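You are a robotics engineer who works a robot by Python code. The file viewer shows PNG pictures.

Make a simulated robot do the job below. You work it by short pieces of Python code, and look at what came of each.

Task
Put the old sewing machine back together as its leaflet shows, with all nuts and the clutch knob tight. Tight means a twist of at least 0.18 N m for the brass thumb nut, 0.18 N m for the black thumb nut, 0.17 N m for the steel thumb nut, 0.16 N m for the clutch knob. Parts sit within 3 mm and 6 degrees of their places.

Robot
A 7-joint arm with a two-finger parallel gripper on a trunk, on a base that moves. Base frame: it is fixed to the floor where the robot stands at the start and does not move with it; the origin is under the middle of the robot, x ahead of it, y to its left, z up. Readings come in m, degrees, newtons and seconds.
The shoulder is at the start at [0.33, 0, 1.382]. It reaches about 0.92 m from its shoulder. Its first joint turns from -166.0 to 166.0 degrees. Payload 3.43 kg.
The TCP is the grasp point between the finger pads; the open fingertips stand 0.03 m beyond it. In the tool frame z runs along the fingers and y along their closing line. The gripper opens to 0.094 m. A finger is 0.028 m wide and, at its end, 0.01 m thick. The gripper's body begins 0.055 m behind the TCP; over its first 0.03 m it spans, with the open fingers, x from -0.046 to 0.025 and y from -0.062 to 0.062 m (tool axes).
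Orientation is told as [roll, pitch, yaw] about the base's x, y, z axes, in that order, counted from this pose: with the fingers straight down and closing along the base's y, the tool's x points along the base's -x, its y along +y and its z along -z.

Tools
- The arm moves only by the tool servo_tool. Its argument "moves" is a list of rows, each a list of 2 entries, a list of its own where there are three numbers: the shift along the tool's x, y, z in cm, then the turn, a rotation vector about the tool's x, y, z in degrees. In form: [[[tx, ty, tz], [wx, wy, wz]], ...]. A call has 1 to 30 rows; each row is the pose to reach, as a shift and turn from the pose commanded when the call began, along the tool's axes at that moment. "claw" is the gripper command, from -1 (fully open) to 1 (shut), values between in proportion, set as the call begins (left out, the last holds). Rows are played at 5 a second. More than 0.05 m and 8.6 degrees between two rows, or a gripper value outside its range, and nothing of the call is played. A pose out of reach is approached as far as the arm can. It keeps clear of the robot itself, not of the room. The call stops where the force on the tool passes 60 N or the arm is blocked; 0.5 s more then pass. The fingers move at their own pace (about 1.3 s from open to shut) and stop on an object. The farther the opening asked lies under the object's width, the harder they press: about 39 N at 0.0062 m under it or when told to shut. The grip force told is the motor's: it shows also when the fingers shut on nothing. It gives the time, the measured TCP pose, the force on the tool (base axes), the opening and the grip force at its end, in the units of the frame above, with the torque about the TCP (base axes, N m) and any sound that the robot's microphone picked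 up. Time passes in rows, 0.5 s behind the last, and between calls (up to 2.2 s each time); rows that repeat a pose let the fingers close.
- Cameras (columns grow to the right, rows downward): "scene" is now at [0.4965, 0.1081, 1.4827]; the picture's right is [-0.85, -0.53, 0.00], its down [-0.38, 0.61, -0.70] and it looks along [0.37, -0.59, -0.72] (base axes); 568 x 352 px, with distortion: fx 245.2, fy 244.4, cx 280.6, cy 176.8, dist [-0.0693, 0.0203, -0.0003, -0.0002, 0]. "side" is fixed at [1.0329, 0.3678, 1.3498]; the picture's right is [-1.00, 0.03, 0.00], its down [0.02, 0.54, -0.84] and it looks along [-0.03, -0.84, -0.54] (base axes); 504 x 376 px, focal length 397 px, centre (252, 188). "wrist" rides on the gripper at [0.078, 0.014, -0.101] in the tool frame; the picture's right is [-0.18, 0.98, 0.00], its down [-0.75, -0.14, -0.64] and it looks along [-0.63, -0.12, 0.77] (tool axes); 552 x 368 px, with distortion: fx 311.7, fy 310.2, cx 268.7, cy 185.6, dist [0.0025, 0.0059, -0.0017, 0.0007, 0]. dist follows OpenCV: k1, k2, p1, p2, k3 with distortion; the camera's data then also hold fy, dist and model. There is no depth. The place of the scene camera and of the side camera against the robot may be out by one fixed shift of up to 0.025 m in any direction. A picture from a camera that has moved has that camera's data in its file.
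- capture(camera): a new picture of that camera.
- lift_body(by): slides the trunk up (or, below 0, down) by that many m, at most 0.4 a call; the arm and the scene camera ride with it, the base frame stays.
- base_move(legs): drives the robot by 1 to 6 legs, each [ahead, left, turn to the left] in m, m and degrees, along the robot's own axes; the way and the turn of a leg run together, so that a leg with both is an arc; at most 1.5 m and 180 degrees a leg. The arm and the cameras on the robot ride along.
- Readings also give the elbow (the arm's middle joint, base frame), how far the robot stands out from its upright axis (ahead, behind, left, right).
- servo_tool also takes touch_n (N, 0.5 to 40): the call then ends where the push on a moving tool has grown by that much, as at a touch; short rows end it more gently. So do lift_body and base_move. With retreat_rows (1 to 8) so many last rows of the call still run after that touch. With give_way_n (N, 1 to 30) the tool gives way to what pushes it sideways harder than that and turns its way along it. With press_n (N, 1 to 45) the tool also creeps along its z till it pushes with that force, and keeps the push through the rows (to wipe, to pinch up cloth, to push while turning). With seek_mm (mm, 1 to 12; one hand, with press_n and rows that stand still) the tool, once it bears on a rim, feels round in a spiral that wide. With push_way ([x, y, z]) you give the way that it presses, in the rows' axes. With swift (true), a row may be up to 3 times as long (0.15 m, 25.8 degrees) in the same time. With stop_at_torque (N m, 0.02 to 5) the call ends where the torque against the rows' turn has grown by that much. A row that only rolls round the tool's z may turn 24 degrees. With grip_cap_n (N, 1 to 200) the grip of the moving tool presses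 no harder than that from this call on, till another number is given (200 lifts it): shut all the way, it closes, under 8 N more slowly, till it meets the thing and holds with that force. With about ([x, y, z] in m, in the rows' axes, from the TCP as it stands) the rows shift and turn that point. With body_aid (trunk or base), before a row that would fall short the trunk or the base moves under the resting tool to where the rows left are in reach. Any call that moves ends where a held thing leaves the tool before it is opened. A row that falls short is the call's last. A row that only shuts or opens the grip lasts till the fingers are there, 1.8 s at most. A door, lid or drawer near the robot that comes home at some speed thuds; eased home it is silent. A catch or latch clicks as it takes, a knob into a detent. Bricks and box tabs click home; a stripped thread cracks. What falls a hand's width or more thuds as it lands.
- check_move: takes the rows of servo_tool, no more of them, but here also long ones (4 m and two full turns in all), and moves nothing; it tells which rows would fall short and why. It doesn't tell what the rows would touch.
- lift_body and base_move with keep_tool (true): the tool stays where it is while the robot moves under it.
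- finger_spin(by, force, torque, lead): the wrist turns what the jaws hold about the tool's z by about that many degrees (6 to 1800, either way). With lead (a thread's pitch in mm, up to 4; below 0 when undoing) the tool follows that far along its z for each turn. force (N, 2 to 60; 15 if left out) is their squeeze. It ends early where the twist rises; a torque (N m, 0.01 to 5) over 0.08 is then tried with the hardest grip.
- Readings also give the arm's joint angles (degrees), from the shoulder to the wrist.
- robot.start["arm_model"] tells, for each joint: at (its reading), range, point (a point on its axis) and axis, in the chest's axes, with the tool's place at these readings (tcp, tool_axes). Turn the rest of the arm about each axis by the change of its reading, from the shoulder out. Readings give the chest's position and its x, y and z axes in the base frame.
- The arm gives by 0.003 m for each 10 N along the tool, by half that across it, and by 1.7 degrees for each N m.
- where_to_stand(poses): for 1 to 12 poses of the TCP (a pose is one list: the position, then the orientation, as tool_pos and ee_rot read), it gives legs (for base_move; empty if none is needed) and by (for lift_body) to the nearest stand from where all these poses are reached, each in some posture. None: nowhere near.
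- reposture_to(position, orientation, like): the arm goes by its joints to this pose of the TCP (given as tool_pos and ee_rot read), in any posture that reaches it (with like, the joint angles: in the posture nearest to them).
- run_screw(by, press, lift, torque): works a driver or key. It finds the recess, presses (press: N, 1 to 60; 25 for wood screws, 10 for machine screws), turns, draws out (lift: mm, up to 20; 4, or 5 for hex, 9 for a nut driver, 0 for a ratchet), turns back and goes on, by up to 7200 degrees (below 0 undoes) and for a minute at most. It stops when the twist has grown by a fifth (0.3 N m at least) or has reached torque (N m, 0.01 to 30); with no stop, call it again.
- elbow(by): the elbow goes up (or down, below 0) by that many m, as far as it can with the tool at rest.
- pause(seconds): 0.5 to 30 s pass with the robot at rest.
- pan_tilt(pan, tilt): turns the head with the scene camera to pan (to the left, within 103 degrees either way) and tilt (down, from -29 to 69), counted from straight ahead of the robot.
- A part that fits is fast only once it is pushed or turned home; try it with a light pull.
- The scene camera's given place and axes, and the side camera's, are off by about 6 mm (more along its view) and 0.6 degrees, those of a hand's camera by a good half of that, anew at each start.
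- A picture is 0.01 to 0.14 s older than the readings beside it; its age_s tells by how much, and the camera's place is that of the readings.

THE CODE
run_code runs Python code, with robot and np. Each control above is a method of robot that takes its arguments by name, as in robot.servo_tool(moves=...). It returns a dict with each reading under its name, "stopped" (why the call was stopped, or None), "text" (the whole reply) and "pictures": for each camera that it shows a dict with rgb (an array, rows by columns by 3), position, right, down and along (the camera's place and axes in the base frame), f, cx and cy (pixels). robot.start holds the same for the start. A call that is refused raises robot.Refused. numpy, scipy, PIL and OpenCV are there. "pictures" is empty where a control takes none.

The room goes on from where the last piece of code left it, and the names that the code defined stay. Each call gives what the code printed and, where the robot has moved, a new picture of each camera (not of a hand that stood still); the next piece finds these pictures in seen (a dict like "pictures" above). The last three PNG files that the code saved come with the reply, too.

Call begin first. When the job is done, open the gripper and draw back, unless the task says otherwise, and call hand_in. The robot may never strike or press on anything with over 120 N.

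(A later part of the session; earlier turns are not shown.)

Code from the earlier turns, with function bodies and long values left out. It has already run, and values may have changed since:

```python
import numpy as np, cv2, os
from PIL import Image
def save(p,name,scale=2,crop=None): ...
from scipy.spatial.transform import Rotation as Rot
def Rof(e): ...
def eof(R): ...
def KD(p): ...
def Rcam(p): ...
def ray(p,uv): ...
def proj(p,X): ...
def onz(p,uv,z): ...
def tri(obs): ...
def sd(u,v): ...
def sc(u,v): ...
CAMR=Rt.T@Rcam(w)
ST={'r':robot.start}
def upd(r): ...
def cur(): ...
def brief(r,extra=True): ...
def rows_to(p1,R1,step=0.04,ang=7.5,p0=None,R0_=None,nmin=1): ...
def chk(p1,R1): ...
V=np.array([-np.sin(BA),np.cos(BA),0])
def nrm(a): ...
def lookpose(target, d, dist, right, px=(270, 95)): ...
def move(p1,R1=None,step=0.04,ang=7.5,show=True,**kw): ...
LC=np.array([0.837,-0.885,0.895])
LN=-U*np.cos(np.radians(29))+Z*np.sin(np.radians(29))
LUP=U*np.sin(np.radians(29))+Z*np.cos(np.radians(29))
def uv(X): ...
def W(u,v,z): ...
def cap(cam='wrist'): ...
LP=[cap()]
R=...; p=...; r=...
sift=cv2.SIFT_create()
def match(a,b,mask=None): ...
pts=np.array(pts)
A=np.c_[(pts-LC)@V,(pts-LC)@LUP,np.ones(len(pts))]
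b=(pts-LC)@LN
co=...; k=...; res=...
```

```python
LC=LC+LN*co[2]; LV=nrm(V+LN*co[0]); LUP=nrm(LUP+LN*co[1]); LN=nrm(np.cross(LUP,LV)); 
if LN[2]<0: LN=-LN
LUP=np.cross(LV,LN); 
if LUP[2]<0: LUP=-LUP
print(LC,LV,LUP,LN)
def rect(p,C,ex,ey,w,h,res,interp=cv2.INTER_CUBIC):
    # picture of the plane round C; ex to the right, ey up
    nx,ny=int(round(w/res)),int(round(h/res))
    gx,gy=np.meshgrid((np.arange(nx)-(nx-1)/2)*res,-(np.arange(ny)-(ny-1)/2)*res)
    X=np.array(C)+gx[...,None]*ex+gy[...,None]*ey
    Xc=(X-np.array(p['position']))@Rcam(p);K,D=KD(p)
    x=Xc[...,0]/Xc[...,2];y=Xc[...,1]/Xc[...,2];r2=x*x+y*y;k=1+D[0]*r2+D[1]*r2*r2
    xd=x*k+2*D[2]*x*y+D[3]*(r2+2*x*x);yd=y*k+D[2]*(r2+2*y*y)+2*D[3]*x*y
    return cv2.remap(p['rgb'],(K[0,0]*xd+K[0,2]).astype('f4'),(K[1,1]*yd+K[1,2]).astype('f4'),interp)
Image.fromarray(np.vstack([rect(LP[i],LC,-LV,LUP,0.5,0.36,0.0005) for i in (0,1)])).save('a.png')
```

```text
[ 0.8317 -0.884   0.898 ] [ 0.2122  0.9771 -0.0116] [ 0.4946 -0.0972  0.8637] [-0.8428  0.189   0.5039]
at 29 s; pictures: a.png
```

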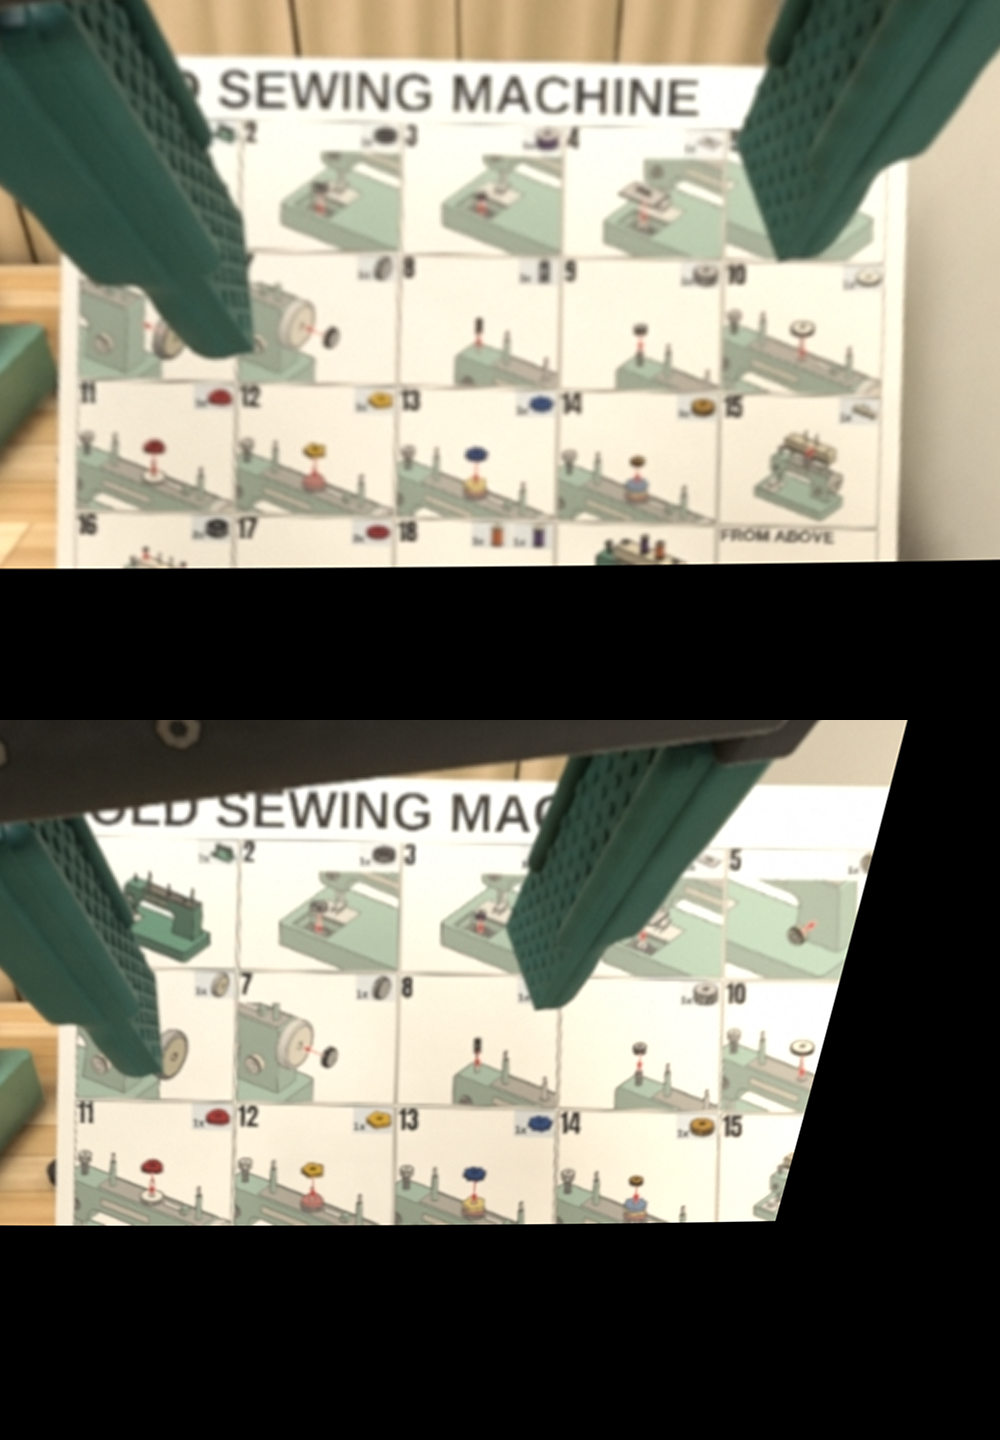

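```python
cols=[-0.171,-0.09,-0.01,0.07,0.15];rws=[0.086,0.02,-0.047,-0.113]
PAN={}
tips=np.array([[sx*0.014,sy*0.057,0.03] for sx in(-1,1) for sy in (-1,1)])
for ri,ry in enumerate(rws):
    order=range(4,-1,-1) if ri%2==0 else range(5)
    for ci in order:
        C=LC-LV*cols[ci]+LUP*(ry-0.0009*(ci-2))
        d=-LN if ci<4 else nrm(-LN-LV*0.35)
        dist=0.18
        while True:
            p,R=lookpose(C,d,dist,LV,px=(268,85))
            if ((p+tips@R.T-LC)@LN).min()>0.025: break
            dist+=0.002
        r=move(p,R,show=False,step=0.03)
        if r['stopped']: brief(r); raise SystemExit
        PAN[ri*5+ci+1]=(cap(),C)
        print(ri*5+ci+1,round(dist,3),uv(cur()[0]),np.round(np.linalg.norm(cur()[0]-p),4))
def panel(i,res=0.00016): 
    p,C=PAN[i]; return rect(p,C,-LV,LUP,0.086,0.072,res)
Image.fromarray(np.vstack([np.hstack([panel(i) for i in (1,2,3)]),np.hstack([panel(i) for i in (4,5,6)]),np.hstack([panel(i) for i in (7,8,9)])])).save('a.png')
Image.fromarray(np.vstack([np.hstack([panel(i) for i in (10,11,12)]),np.hstack([panel(i) for i in (13,14,15)]),np.hstack([panel(i) for i in (16,17,18)])])).save('b.png')
Image.fromarray(np.hstack([panel(i,0.00011) for i in (19,20)])).save('c.png')
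```

```text
5 0.2 [ 0.9797 -0.8341  1.0416] 0.0034
4 0.186 [ 0.9904 -0.7779  1.0324] 0.0025
3 0.186 [ 0.9926 -0.6977  1.0355] 0.001
2 0.186 [ 0.9957 -0.6174  1.0357] 0.0014
1 0.186 [ 0.9967 -0.5343  1.0335] 0.0022
6 0.186 [ 0.9621 -0.536   0.9769] 0.0019
7 0.186 [ 0.9632 -0.6191  0.9764] 0.0026
8 0.186 [ 0.9611 -0.6957  0.9793] 0.0027
9 0.186 [ 0.9554 -0.7778  0.9765] 0.0025
10 0.2 [ 0.9469 -0.8328  0.9826] 0.0015
15 0.2 [ 0.9147 -0.8309  0.9268] 0.0024
14 0.186 [ 0.9235 -0.7763  0.9199] 0.0009
13 0.186 [ 0.9248 -0.6981  0.9186] 0.0018
12 0.186 [ 0.9273 -0.6171  0.9188] 0.0011
11 0.186 [ 0.9329 -0.5354  0.9207] 0.0032
16 0.186 [ 0.8978 -0.5369  0.8633] 0.0014
17 0.186 [ 0.8927 -0.616   0.8633] 0.0025
18 0.186 [ 0.8922 -0.6965  0.8626] 0.0008
19 0.186 [ 0.8909 -0.7774  0.8627] 0.0006
20 0.2 [ 0.8817 -0.8321  0.8677] 0.0015
at 53 s; pictures: scene, wrist, side, a.png, b.png, c.png
```

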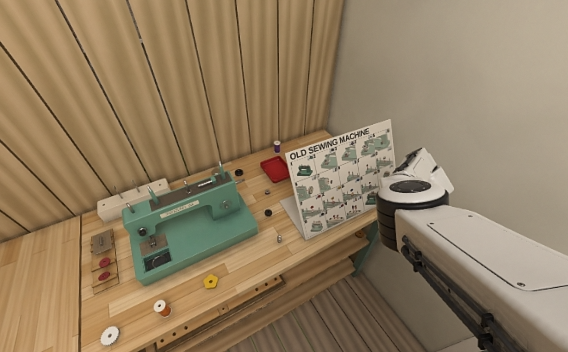

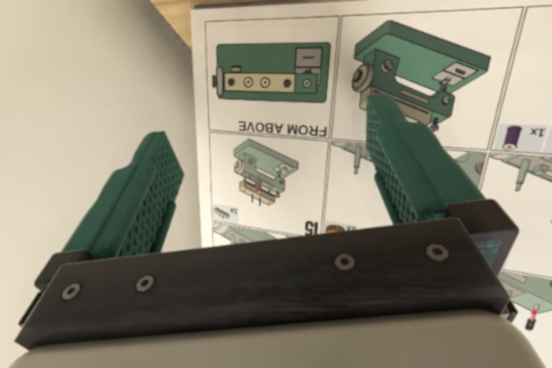

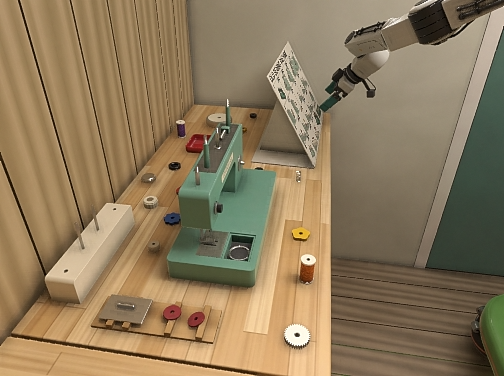

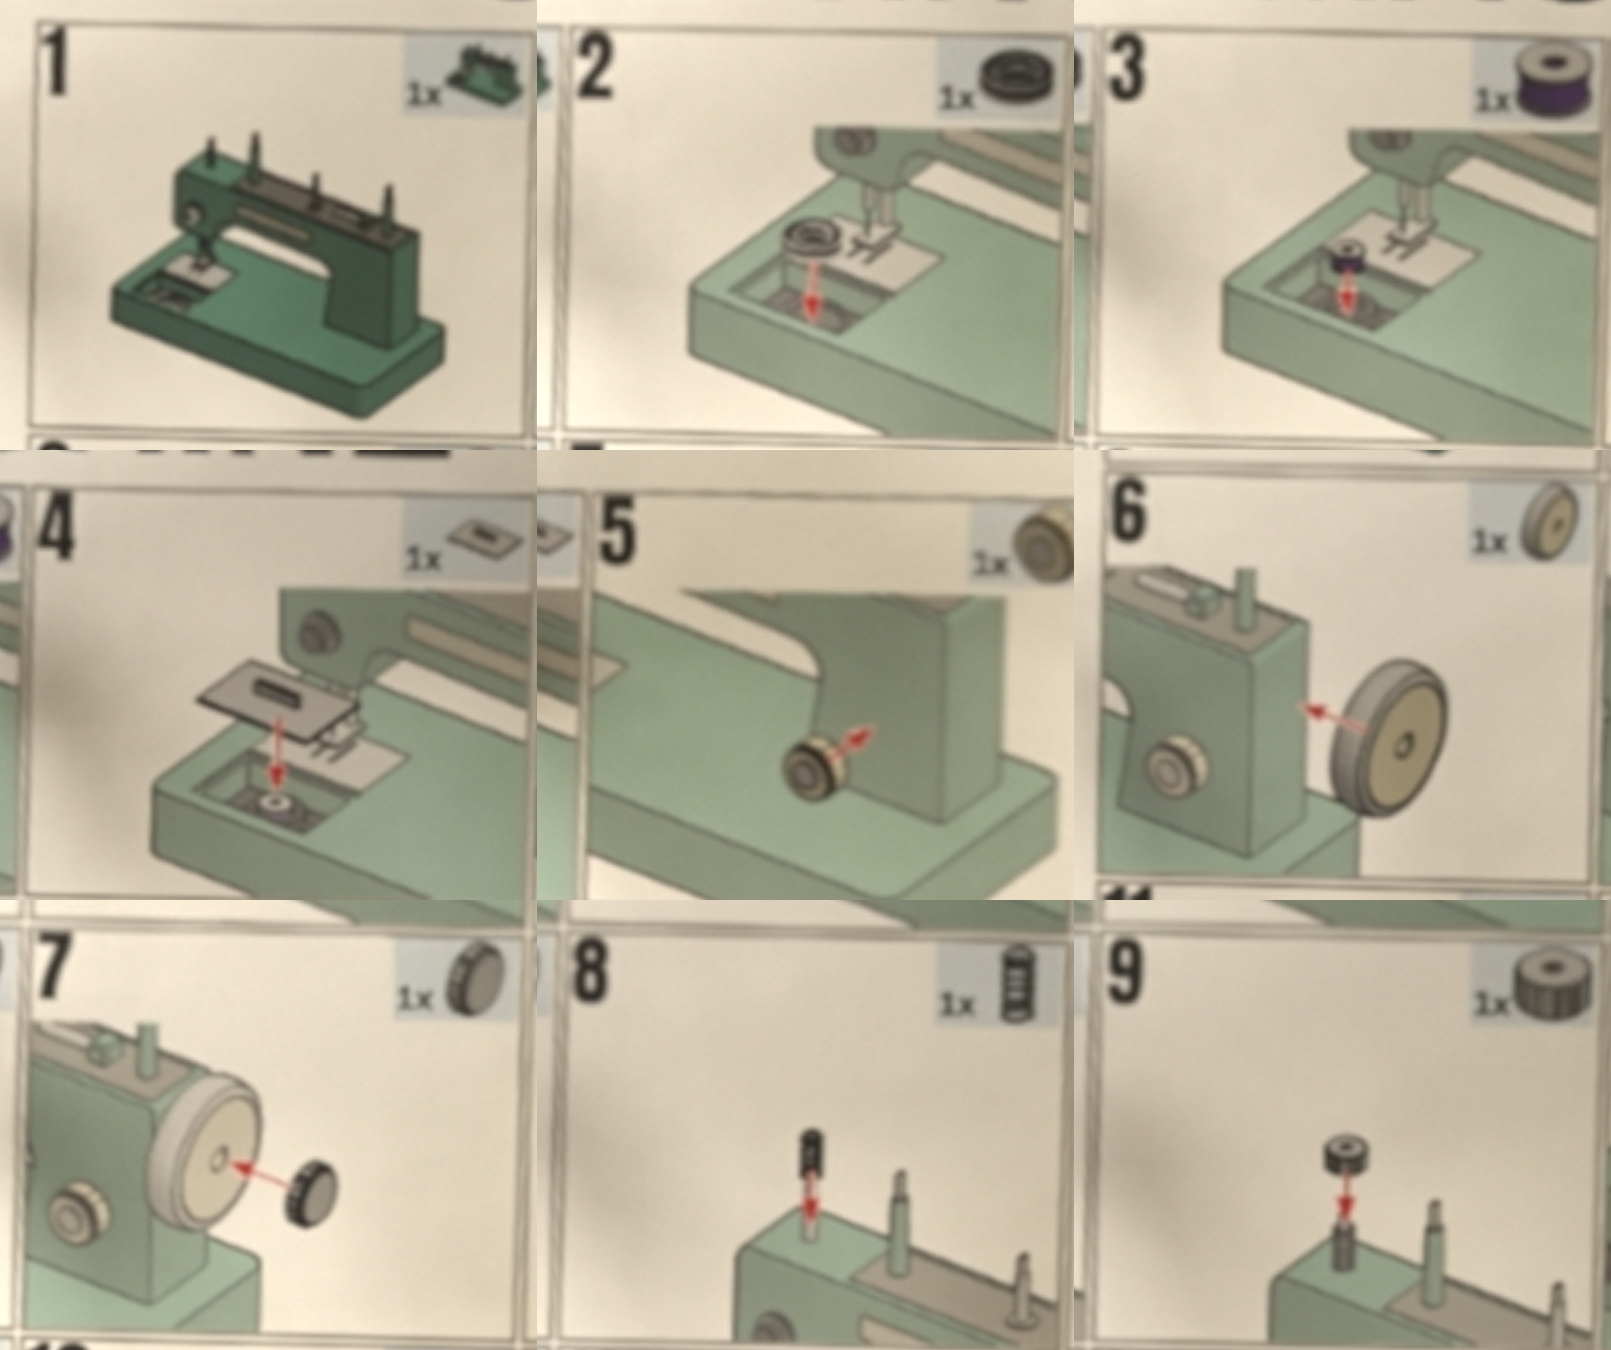

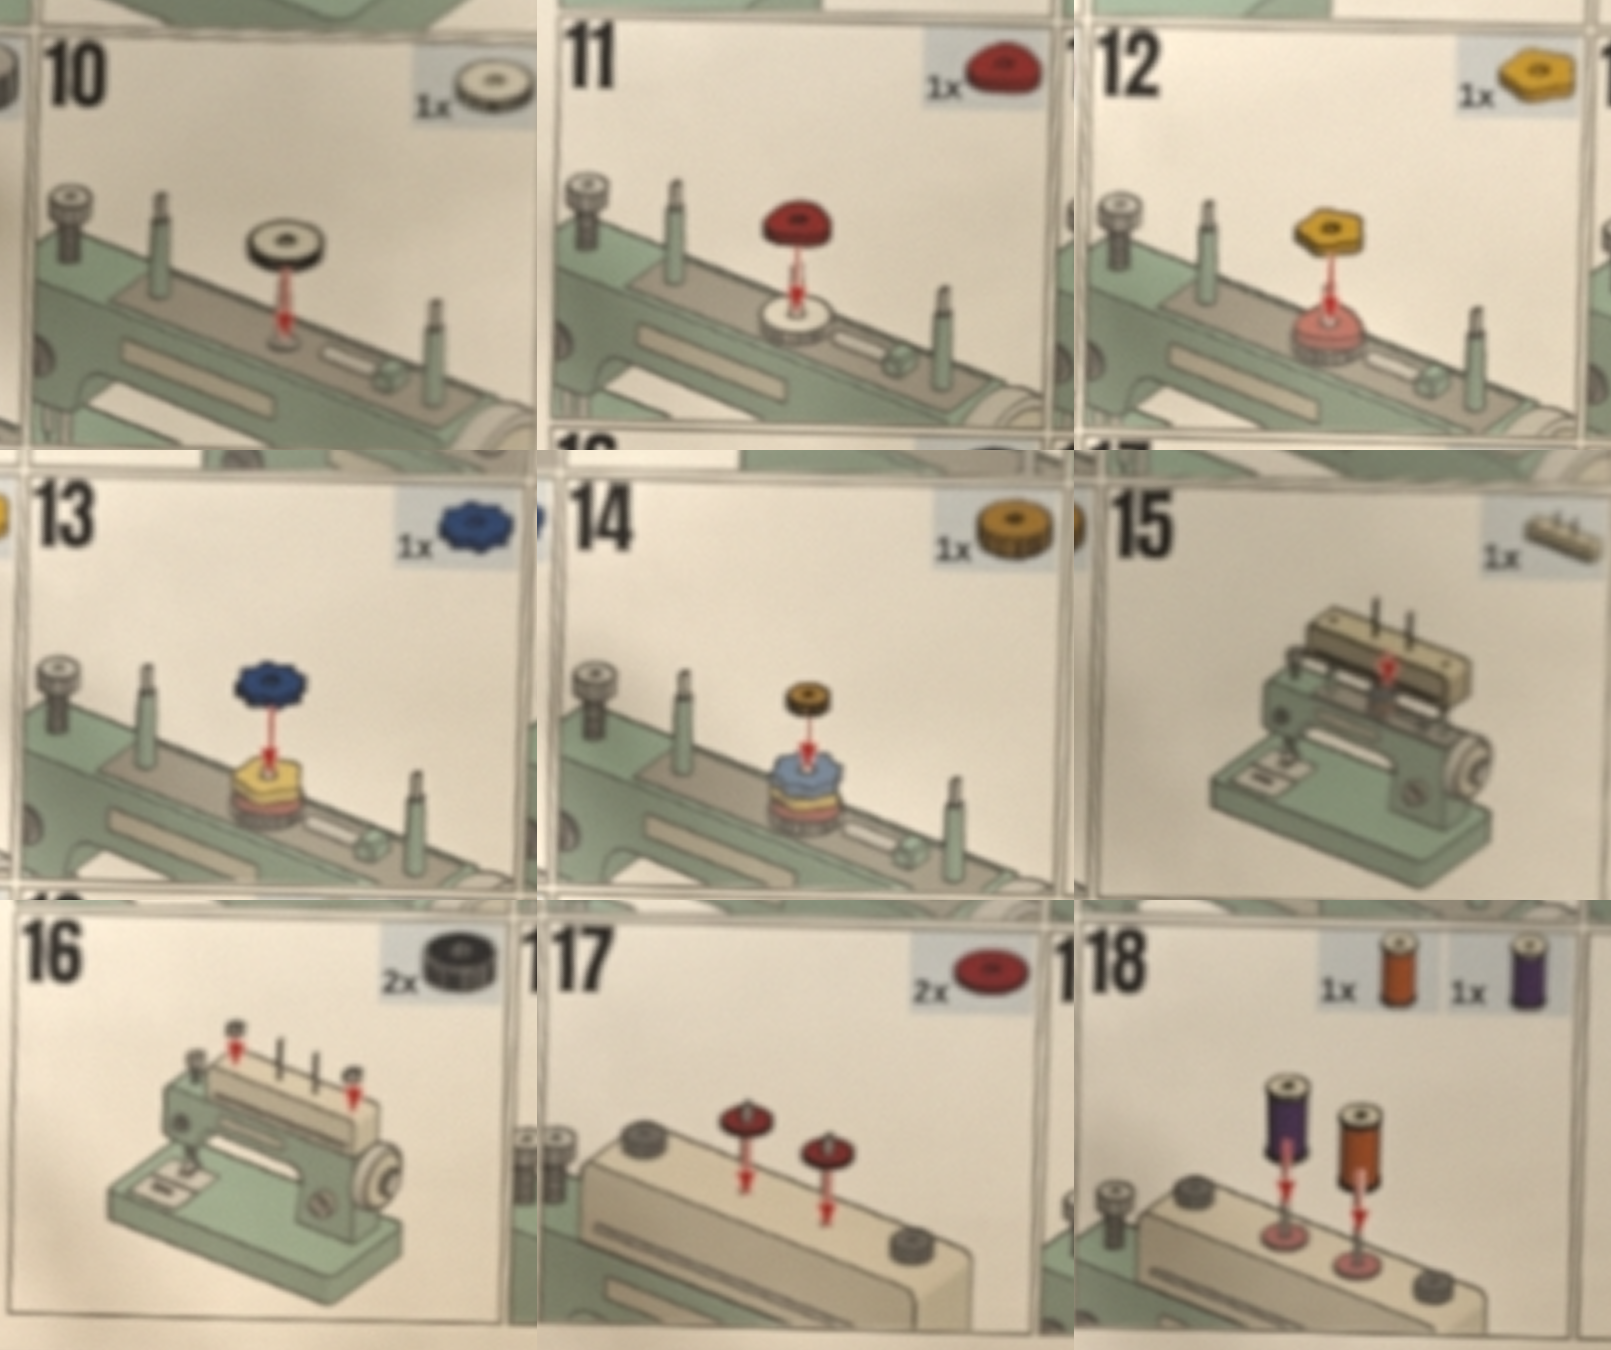

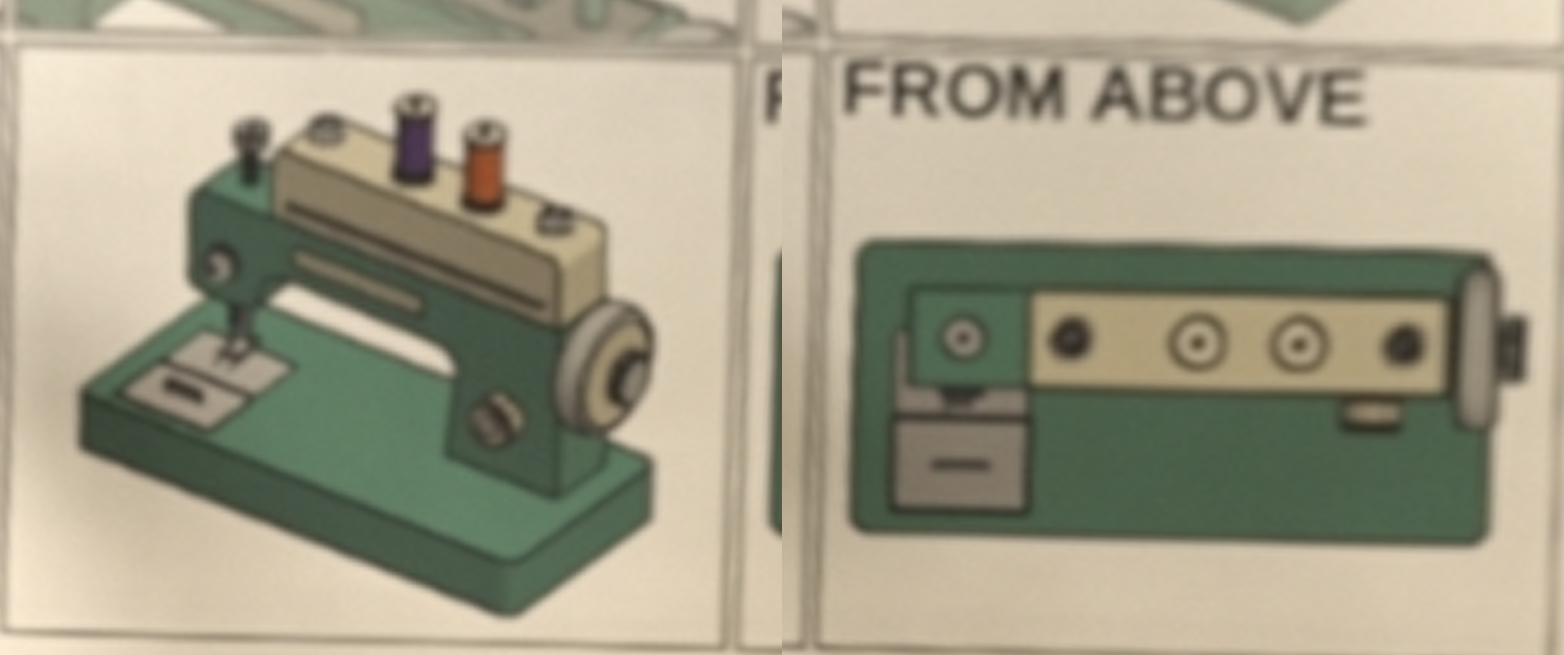

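```python
p,R=cur()
r=move(p+LN*0.06+V*0.05,R)
r=move(W(0.80,-0.55,1.10),Rof([0,-15,-11]))
r=move(W(0.82,-0.35,1.20),Rof([0,0,-11]))
r=upd(robot.base_move(legs=[[0.28,0.04,0]])); brief(r); print(r['robot x, y, heading'],uv(np.array(r['chest position'])),uv(cur()[0]))
```

```text
t 53.5 pos [0.6641, -0.9245, 0.8968] rot [-20.8, -35.9, -7.6] F [0.3, 0.4, -0.9] M [-0.02, -0.01, 0.0] gap 0.0939 grip 0.0 stop None
   q [4.4, 56.2, 93.6, 75.8, -19.4, -59.1, -95.1] elbow [0.6102, -0.5279, 1.1768]
   | joints allow a turn about the tool's z of: [310.0, -120.0]
t 55.5 pos [0.6825, -0.6974, 1.1022] rot [0.0, -14.8, -11.6] F [-0.1, 0.1, 0.4] M [0.04, 0.01, 0.03] gap 0.0939 grip 0.1 stop None
   q [-25.2, 75.4, 89.0, 109.4, -61.9, -93.6, -81.5] elbow [0.6819, -0.356, 1.2932]
   | joints allow a turn about the tool's z of: [260.0, -100.0]
t 57.8 pos [0.736, -0.4969, 1.197] rot [-0.2, 0.0, -11.0] F [-0.8, -0.6, 0.1] M [-0.02, 0.01, -0.02] gap 0.0939 grip 0.0 stop None
   q [-53.0, 82.7, 81.0, 108.0, -85.8, -100.5, -54.0] elbow [0.6226, -0.1906, 1.3438]
   | joints allow a turn about the tool's z of: [30.0, -120.0]
t 60.7 pos [1.0125, -0.5159, 1.1973] rot [-0.2, -0.2, -11.4] F [0.2, -0.6, -0.6] M [0.04, -0.01, 0.02] gap 0.0939 grip 0.0 stop None
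   q [-53.0, 82.7, 81.0, 108.0, -85.8, -100.5, -53.9] elbow [0.9009, -0.2089, 1.343]
[0.2756, -0.3585, -11.6] [ 0.6737 -0.3032  1.384 ] [ 1.0927 -0.3121  1.1973]
at 61 s; pictures: scene, wrist, side
```

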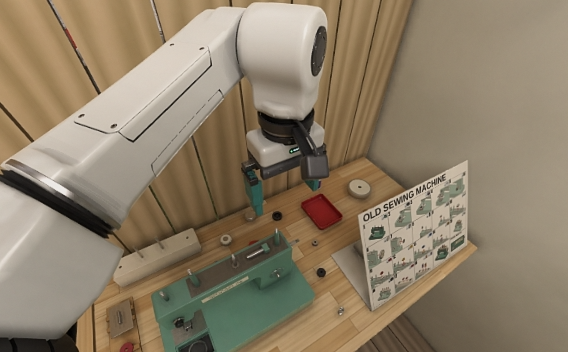

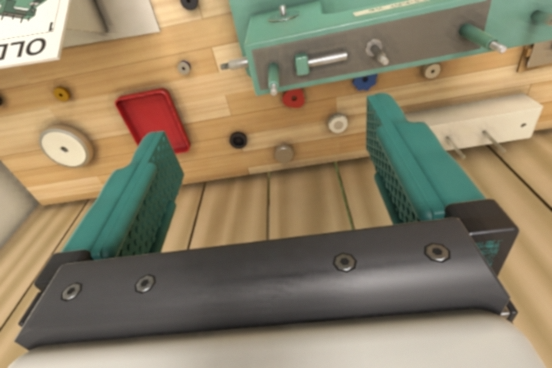

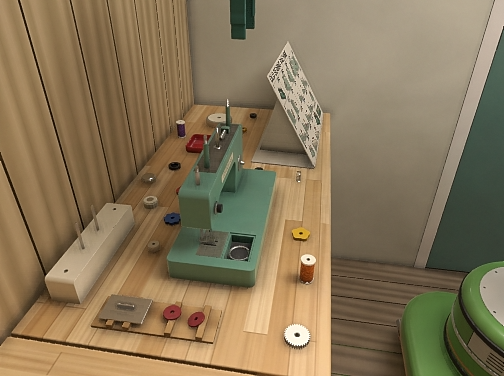

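```python
def Rb(yaw=0,pitch=0,roll=0): return Rof([roll,pitch,-11.06+yaw])
DB=[]
def shot(tag=''):
    p=cap(); r=ST['r']; p['tp'],p['tR']=cur(); p['q']=np.array(r['joint angles']); p['tag']=tag; p['gap']=r['finger_gap']; p['base']=r['robot x, y, heading']; DB.append(p); return p
def go(u,v,z,R=None,**kw): return move(W(u,v,z),R,**kw)
for (u,v,z,y) in [(1.09,-0.31,1.13,0),(1.06,-0.55,1.13,0),(1.04,-0.72,1.13,0),(1.12,-0.1,1.13,0),(1.08,0.08,1.13,0),(0.92,0.05,1.13,0),(0.95,-0.15,1.13,0),(0.95,-0.35,1.13,0)]:
    rr=robot.check_move(moves=rows_to(W(u,v,z),Rb(y),0.1,20))
    if 'every row' not in rr['text']: print(u,v,rr['text']); continue
    r=go(u,v,z,Rb(y),show=False); print(uv(cur()[0]),r['joint angles'],uv(np.array(r['elbow'])),r['stopped']); shot('survey')
def sheet(ps,name='a.png',n=2,scale=1.5,crop=(0,0,552,250),flip=True):
    ims=[]
    for p in ps:
        im=p['rgb'][crop[1]:crop[3],crop[0]:crop[2]]
        if flip: im=im[::-1,::-1]
        ims.append(cv2.resize(im,None,fx=scale,fy=scale,interpolation=cv2.INTER_CUBIC))
    while len(ims)%n: ims.append(ims[0]*0)
    Image.fromarray(np.vstack([np.hstack(ims[i:i+n]) for i in range(0,len(ims),n)])).save(name)
sheet(DB)
```

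```text
[ 1.0883 -0.3082  1.1287] [-54.9, 77.3, 87.6, 108.1, -78.8, -96.0, -52.8] [ 0.913  -0.0303  1.3067] None
[ 1.0613 -0.5503  1.1314] [-18.9, 76.0, 84.0, 99.3, -77.1, -98.0, -78.8] [ 1.0255 -0.223   1.2977] None
[ 1.0392 -0.7225  1.1299] [8.2, 77.6, 80.9, 76.1, -75.6, -95.7, -83.1] [ 1.0284 -0.3933  1.3128] None
[ 1.1201 -0.0981  1.1266] [-72.9, 80.0, 87.0, 91.9, -80.2, -93.0, -18.9] [0.8182 0.0346 1.3196] None
[1.0824 0.0809 1.1345] [-83.2, 81.7, 85.7, 74.3, -81.0, -92.1, 9.6] [0.7543 0.0577 1.3322] None
[0.9195 0.0483 1.13  ] [-109.2, 80.2, 89.5, 106.0, -80.3, -92.9, 3.2] [0.5896 0.0544 1.3236] None
[ 0.9528 -0.1514  1.1284] [-91.8, 76.5, 90.5, 127.0, -78.9, -97.8, -34.8] [0.6978 0.0564 1.2964] None
[ 0.9489 -0.3481  1.1326] [-56.4, 78.6, 92.9, 134.0, -79.8, -96.1, -77.8] [ 0.9046 -0.0225  1.3135] None
at 75 s; pictures: scene, wrist, side, a.png
```

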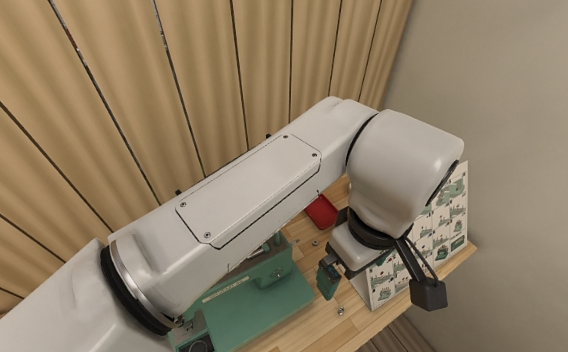

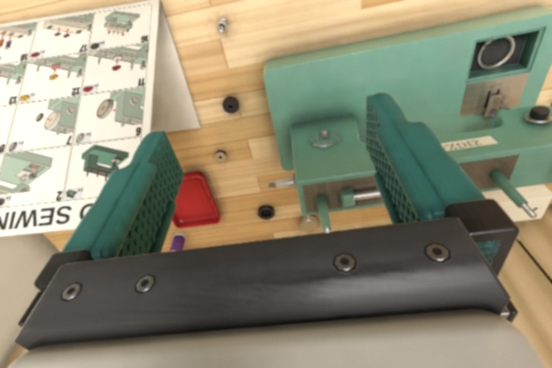

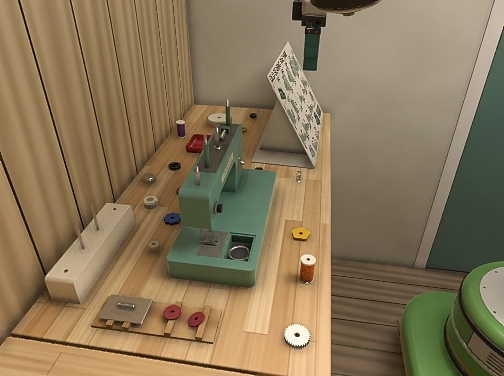

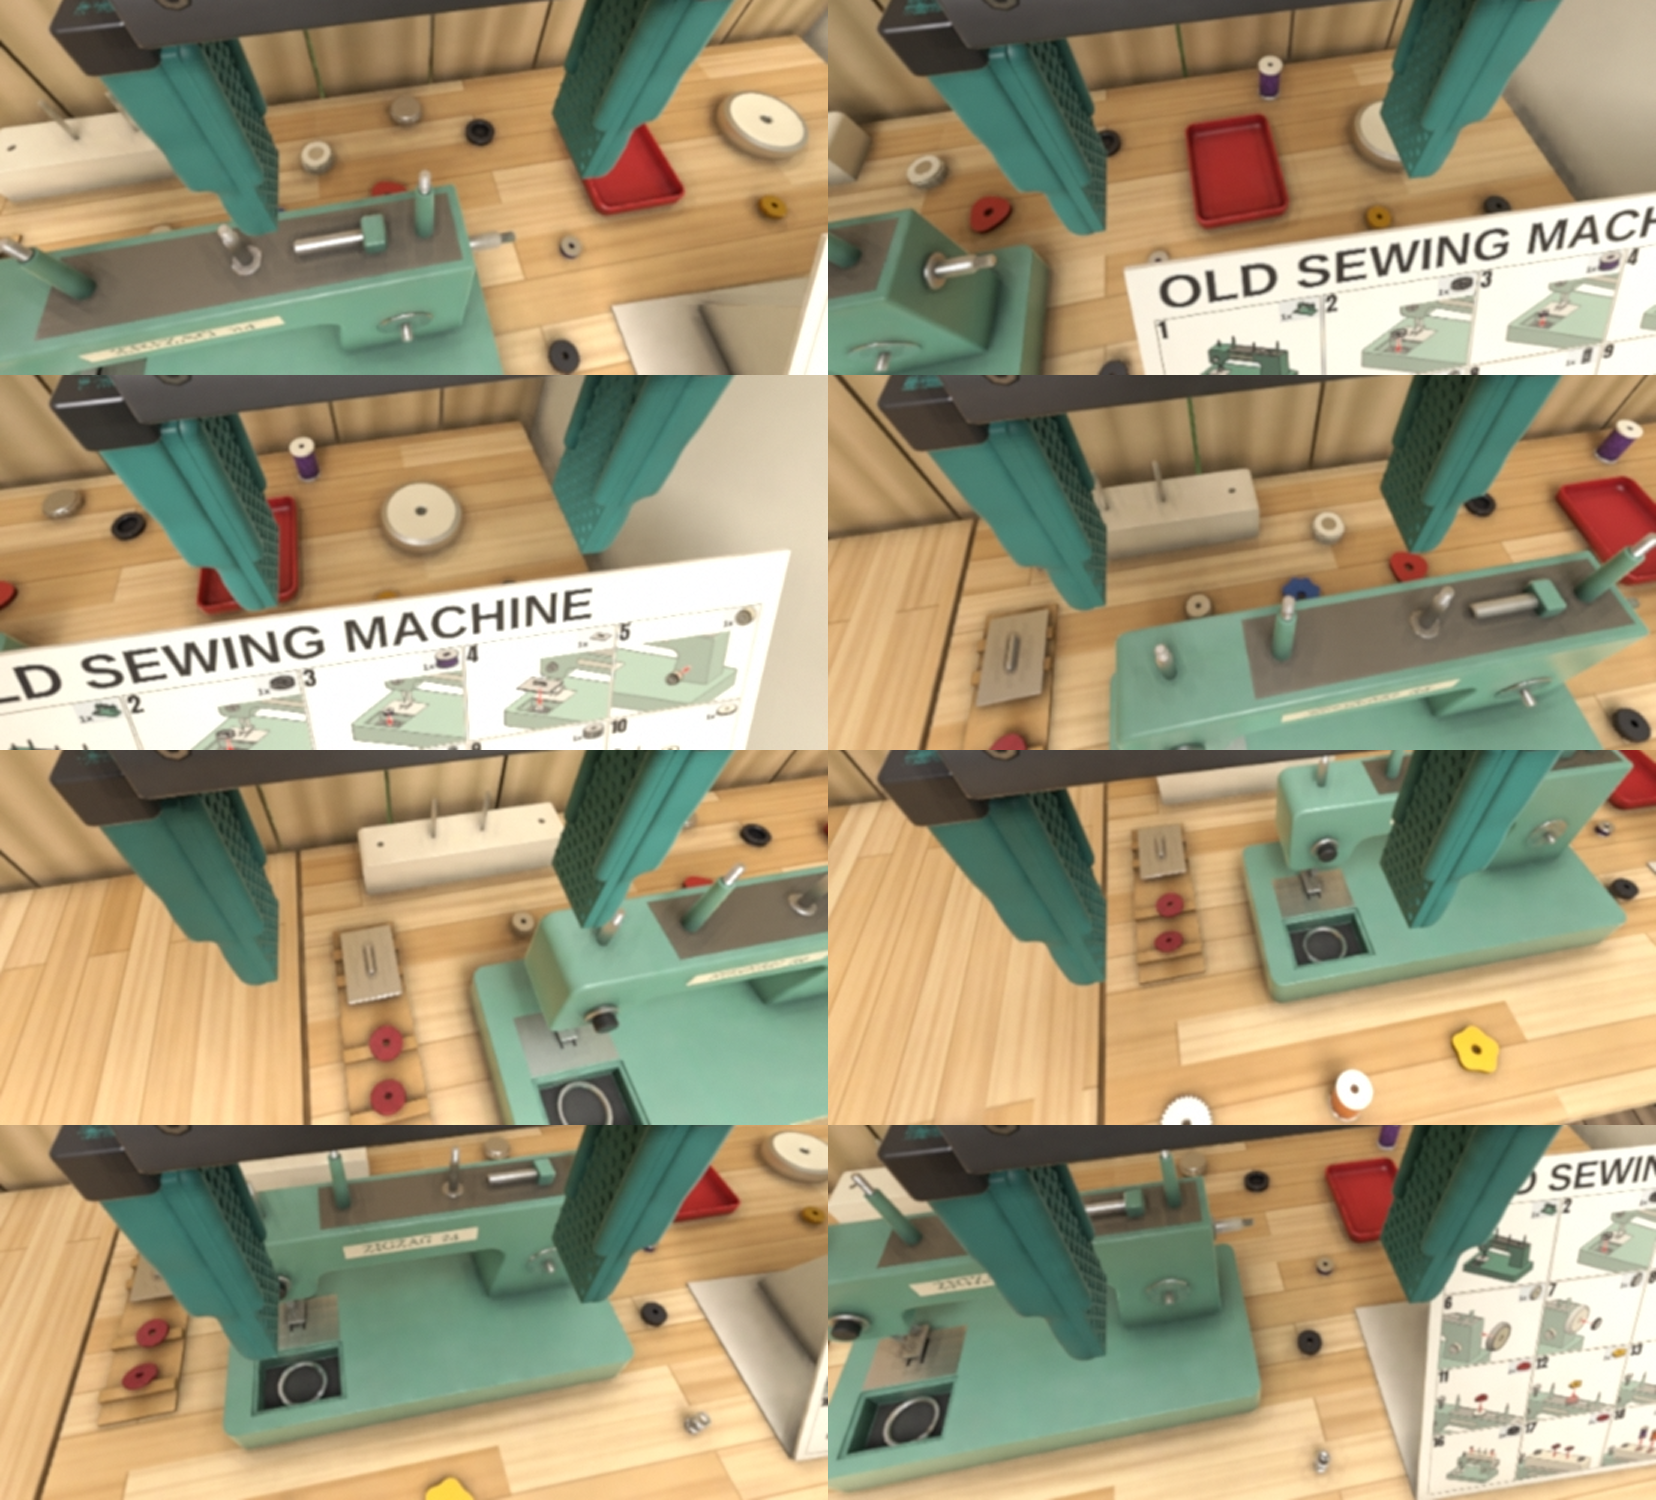

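```python
for p in DB:
    print(p['tR'].T@(p['position']-p['tp']), np.degrees(Rot.from_matrix((p['tR']@CAMR).T@Rcam(p)).as_rotvec()),p['base'],p['age_s'])
for i in range(4):
    r=upd(robot.pause(seconds=0.5)); c=cap(); print(r['tool_pos'],r['ee_rot'],r['contact_force'],r['moment'],c['position'],c['along'],r['chest position'],r['joint angles'])
print(r['text'])
```

```text
[ 0.0763  0.0153 -0.1017] [-0.0405  0.0421  0.0253] [0.2754, -0.3584, -11.6] 0.036
[ 0.0774  0.0161 -0.101 ] [-0.0194 -0.0778 -0.118 ] [0.2754, -0.3583, -11.6] 0.045
[ 0.0768  0.0136 -0.1016] [-0.0445  0.0638 -0.1039] [0.2754, -0.3583, -11.6] 0.054
[ 0.0776  0.0148 -0.1018] [ 0.0262 -0.196  -0.0338] [0.2754, -0.3584, -11.6] 0.038
[ 0.0764  0.0155 -0.1011] [-0.0662  0.0641 -0.2022] [0.2754, -0.3584, -11.6] 0.048
[ 0.0761  0.0143 -0.1016] [ 0.0185  0.1031 -0.0199] [0.2754, -0.3584, -11.6] 0.041
[ 0.0767  0.0165 -0.102 ] [ 0.0514  0.0604 -0.0531] [0.2754, -0.3584, -11.6] 0.03
[ 0.077   0.0154 -0.1021] [-0.0143 -0.1343 -0.1098] [0.2754, -0.3583, -11.6] 0.04
[0.8646, -0.5239, 1.1325] [0.1, 0.2, -11.0] [0.3, 0.6, 0.3] [-0.05, -0.02, 0.03] [ 0.7913 -0.4932  1.2336] [ 0.5958 -0.2344 -0.7682] [0.6017, -0.4258, 1.3859] [-56.6, 78.5, 92.9, 134.0, -79.8, -96.0, -77.5]
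[0.8646, -0.5238, 1.1325] [0.1, 0.2, -11.0] [0.3, 0.2, 0.3] [-0.01, 0.05, 0.0] [ 0.7914 -0.4931  1.2336] [ 0.5957 -0.2345 -0.7682] [0.6017, -0.4257, 1.3859] [-56.6, 78.5, 92.9, 134.0, -79.8, -96.0, -77.5]
[0.8646, -0.5237, 1.1325] [0.1, 0.2, -11.0] [-0.2, 0.1, 0.9] [-0.01, -0.02, 0.01] [ 0.7914 -0.4931  1.2336] [ 0.5958 -0.2344 -0.7682] [0.6017, -0.4257, 1.3859] [-56.6, 78.5, 92.9, 134.0, -79.8, -96.0, -77.5]
[0.8646, -0.5237, 1.1325] [0.1, 0.2, -11.0] [0.2, 0.5, -0.8] [0.0, 0.02, -0.02] [ 0.7914 -0.4931  1.2336] [ 0.5958 -0.2344 -0.7682] [0.6017, -0.4257, 1.3859] [-56.6, 78.5, 92.9, 134.0, -79.8, -96.0, -77.5]
time_s: 77.2
tool_pos: [0.8646, -0.5237, 1.1325]
ee_rot: [0.1, 0.2, -11.0]
contact_force: [0.2, 0.5, -0.8]
mean force: [-0.2, -0.18, 0.12]
moment: [0.0, 0.02, -0.02]
finger_gap: 0.0939
grip_force: 0.1
joint angles: [-56.6, 78.5, 92.9, 134.0, -79.8, -96.0, -77.5]
elbow: [0.8838, -0.195, 1.3091]
trunk travel left (down, up): [-0.58, 0.03]
robot x, y, heading: [0.2754, -0.3584, -11.6]
stands out: [0.714, 0.45, 0.355, 0.331]
chest position: [0.6017, -0.4257, 1.3859]
chest axes: [[0.9804, -0.1972, -0.0002], [0.1972, 0.9804, -0.0001], [0.0002, 0.0, 1.0]]
head pan, tilt: [-29.9, 45.1]
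at 77 s; pictures: scene, wrist, side
```

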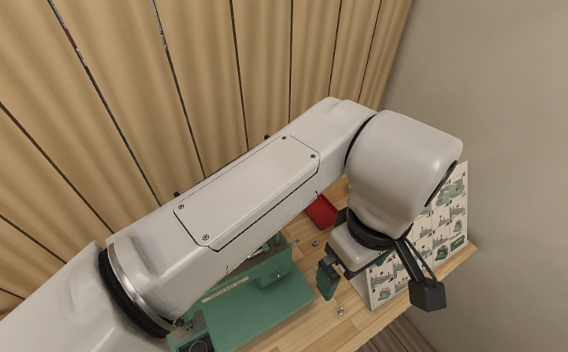

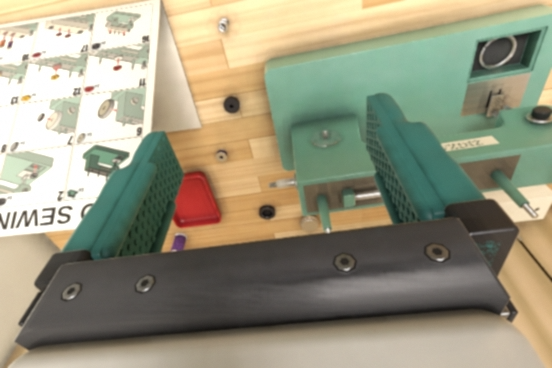

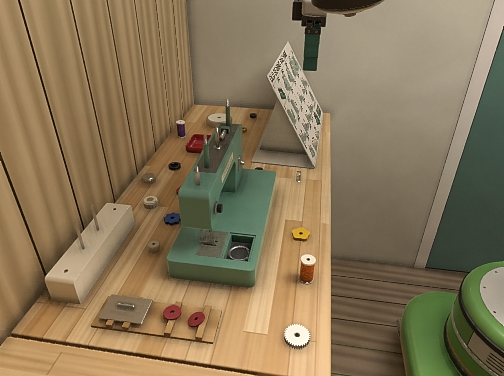

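```python
print(DB[-1]['position'],DB[-1]['along'],DB[-1]['right'],c['position'],c['along'],c['right'])
def settle(t=0.5): return upd(robot.pause(seconds=t))
def okmove(p,R):
    rr=robot.check_move(moves=rows_to(np.array(p),R,0.1,20))
    if 'every row' not in rr['text']: print('NO',uv(p),rr['text']); return False
    return True
CAL=[]
plan=[(0.93,-0.15,1.10,0,0,0),(0.90,-0.08,1.0,0,0,0),(0.90,0.0,0.95,0,0,0),(0.93,0.05,0.95,-30,0,0),(0.95,0.08,0.96,-60,0,0),(0.97,0.08,0.96,-90,0,0),(0.97,0.03,1.04,-90,0,0),(1.0,0.08,1.0,-120,0,0),(1.02,0.08,1.02,-150,0,0),(1.02,0.05,1.10,-150,-15,0)]
for (u,v,z,y,pt,ro) in plan:
    if not okmove(W(u,v,z),Rb(y,pt,ro)): continue
    r=go(u,v,z,Rb(y,pt,ro),show=False); r=settle(); print(uv(cur()[0]),r['joint angles'],uv(np.array(r['elbow'])),r['stopped']); CAL.append(shot('cal'))
sheet(CAL,n=3,scale=1)
```

```text
[ 0.7916 -0.4948  1.2348] [ 0.5978 -0.2315 -0.7675] [0.3656 0.9308 0.004 ] [ 0.7914 -0.4931  1.2336] [ 0.5958 -0.2344 -0.7682] [0.3678 0.9299 0.0015]
[ 0.9313 -0.1481  1.098 ] [-95.1, 81.5, 100.9, 128.8, -76.6, -86.5, -35.1] [0.6749 0.0642 1.3302] None
[ 0.8986 -0.0821  1.0009] [-105.8, 76.9, 113.0, 119.4, -66.9, -77.4, -19.1] [0.6117 0.0533 1.2905] None
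[ 0.8999 -0.0006  0.9484] [-107.7, 75.2, 115.4, 103.2, -68.6, -69.9, -3.0] [0.5976 0.0442 1.2788] None
[0.9317 0.0492 0.9508] [-102.0, 77.7, 114.8, 91.4, -75.9, -66.1, 34.8] [0.6338 0.056  1.2955] None
[0.9494 0.081  0.9593] [-98.9, 79.3, 114.3, 84.8, -80.5, -65.0, 69.1] [0.6519 0.0591 1.309 ] None
[0.9696 0.0809 0.9605] [-95.5, 80.4, 114.8, 82.4, -83.0, -64.4, 99.3] [0.6723 0.0611 1.3122] None
[0.973  0.0287 1.04  ] [-96.7, 88.0, 110.9, 97.4, -85.1, -69.5, 87.4] [0.6661 0.0667 1.3642] None
[0.9972 0.0811 0.9995] [-92.3, 82.8, 112.1, 81.2, -86.0, -67.4, 128.9] [0.6954 0.0638 1.3343] None
[1.0204 0.0777 1.0212] [-89.4, 85.0, 110.7, 80.4, -88.1, -68.9, 157.5] [0.7124 0.0648 1.348 ] None
[1.0192 0.0521 1.0999] [-85.7, 83.7, 97.8, 76.6, -91.4, -94.9, 158.4] [0.7371 0.0605 1.3448] None
at 95 s; pictures: scene, wrist, side, a.png
```

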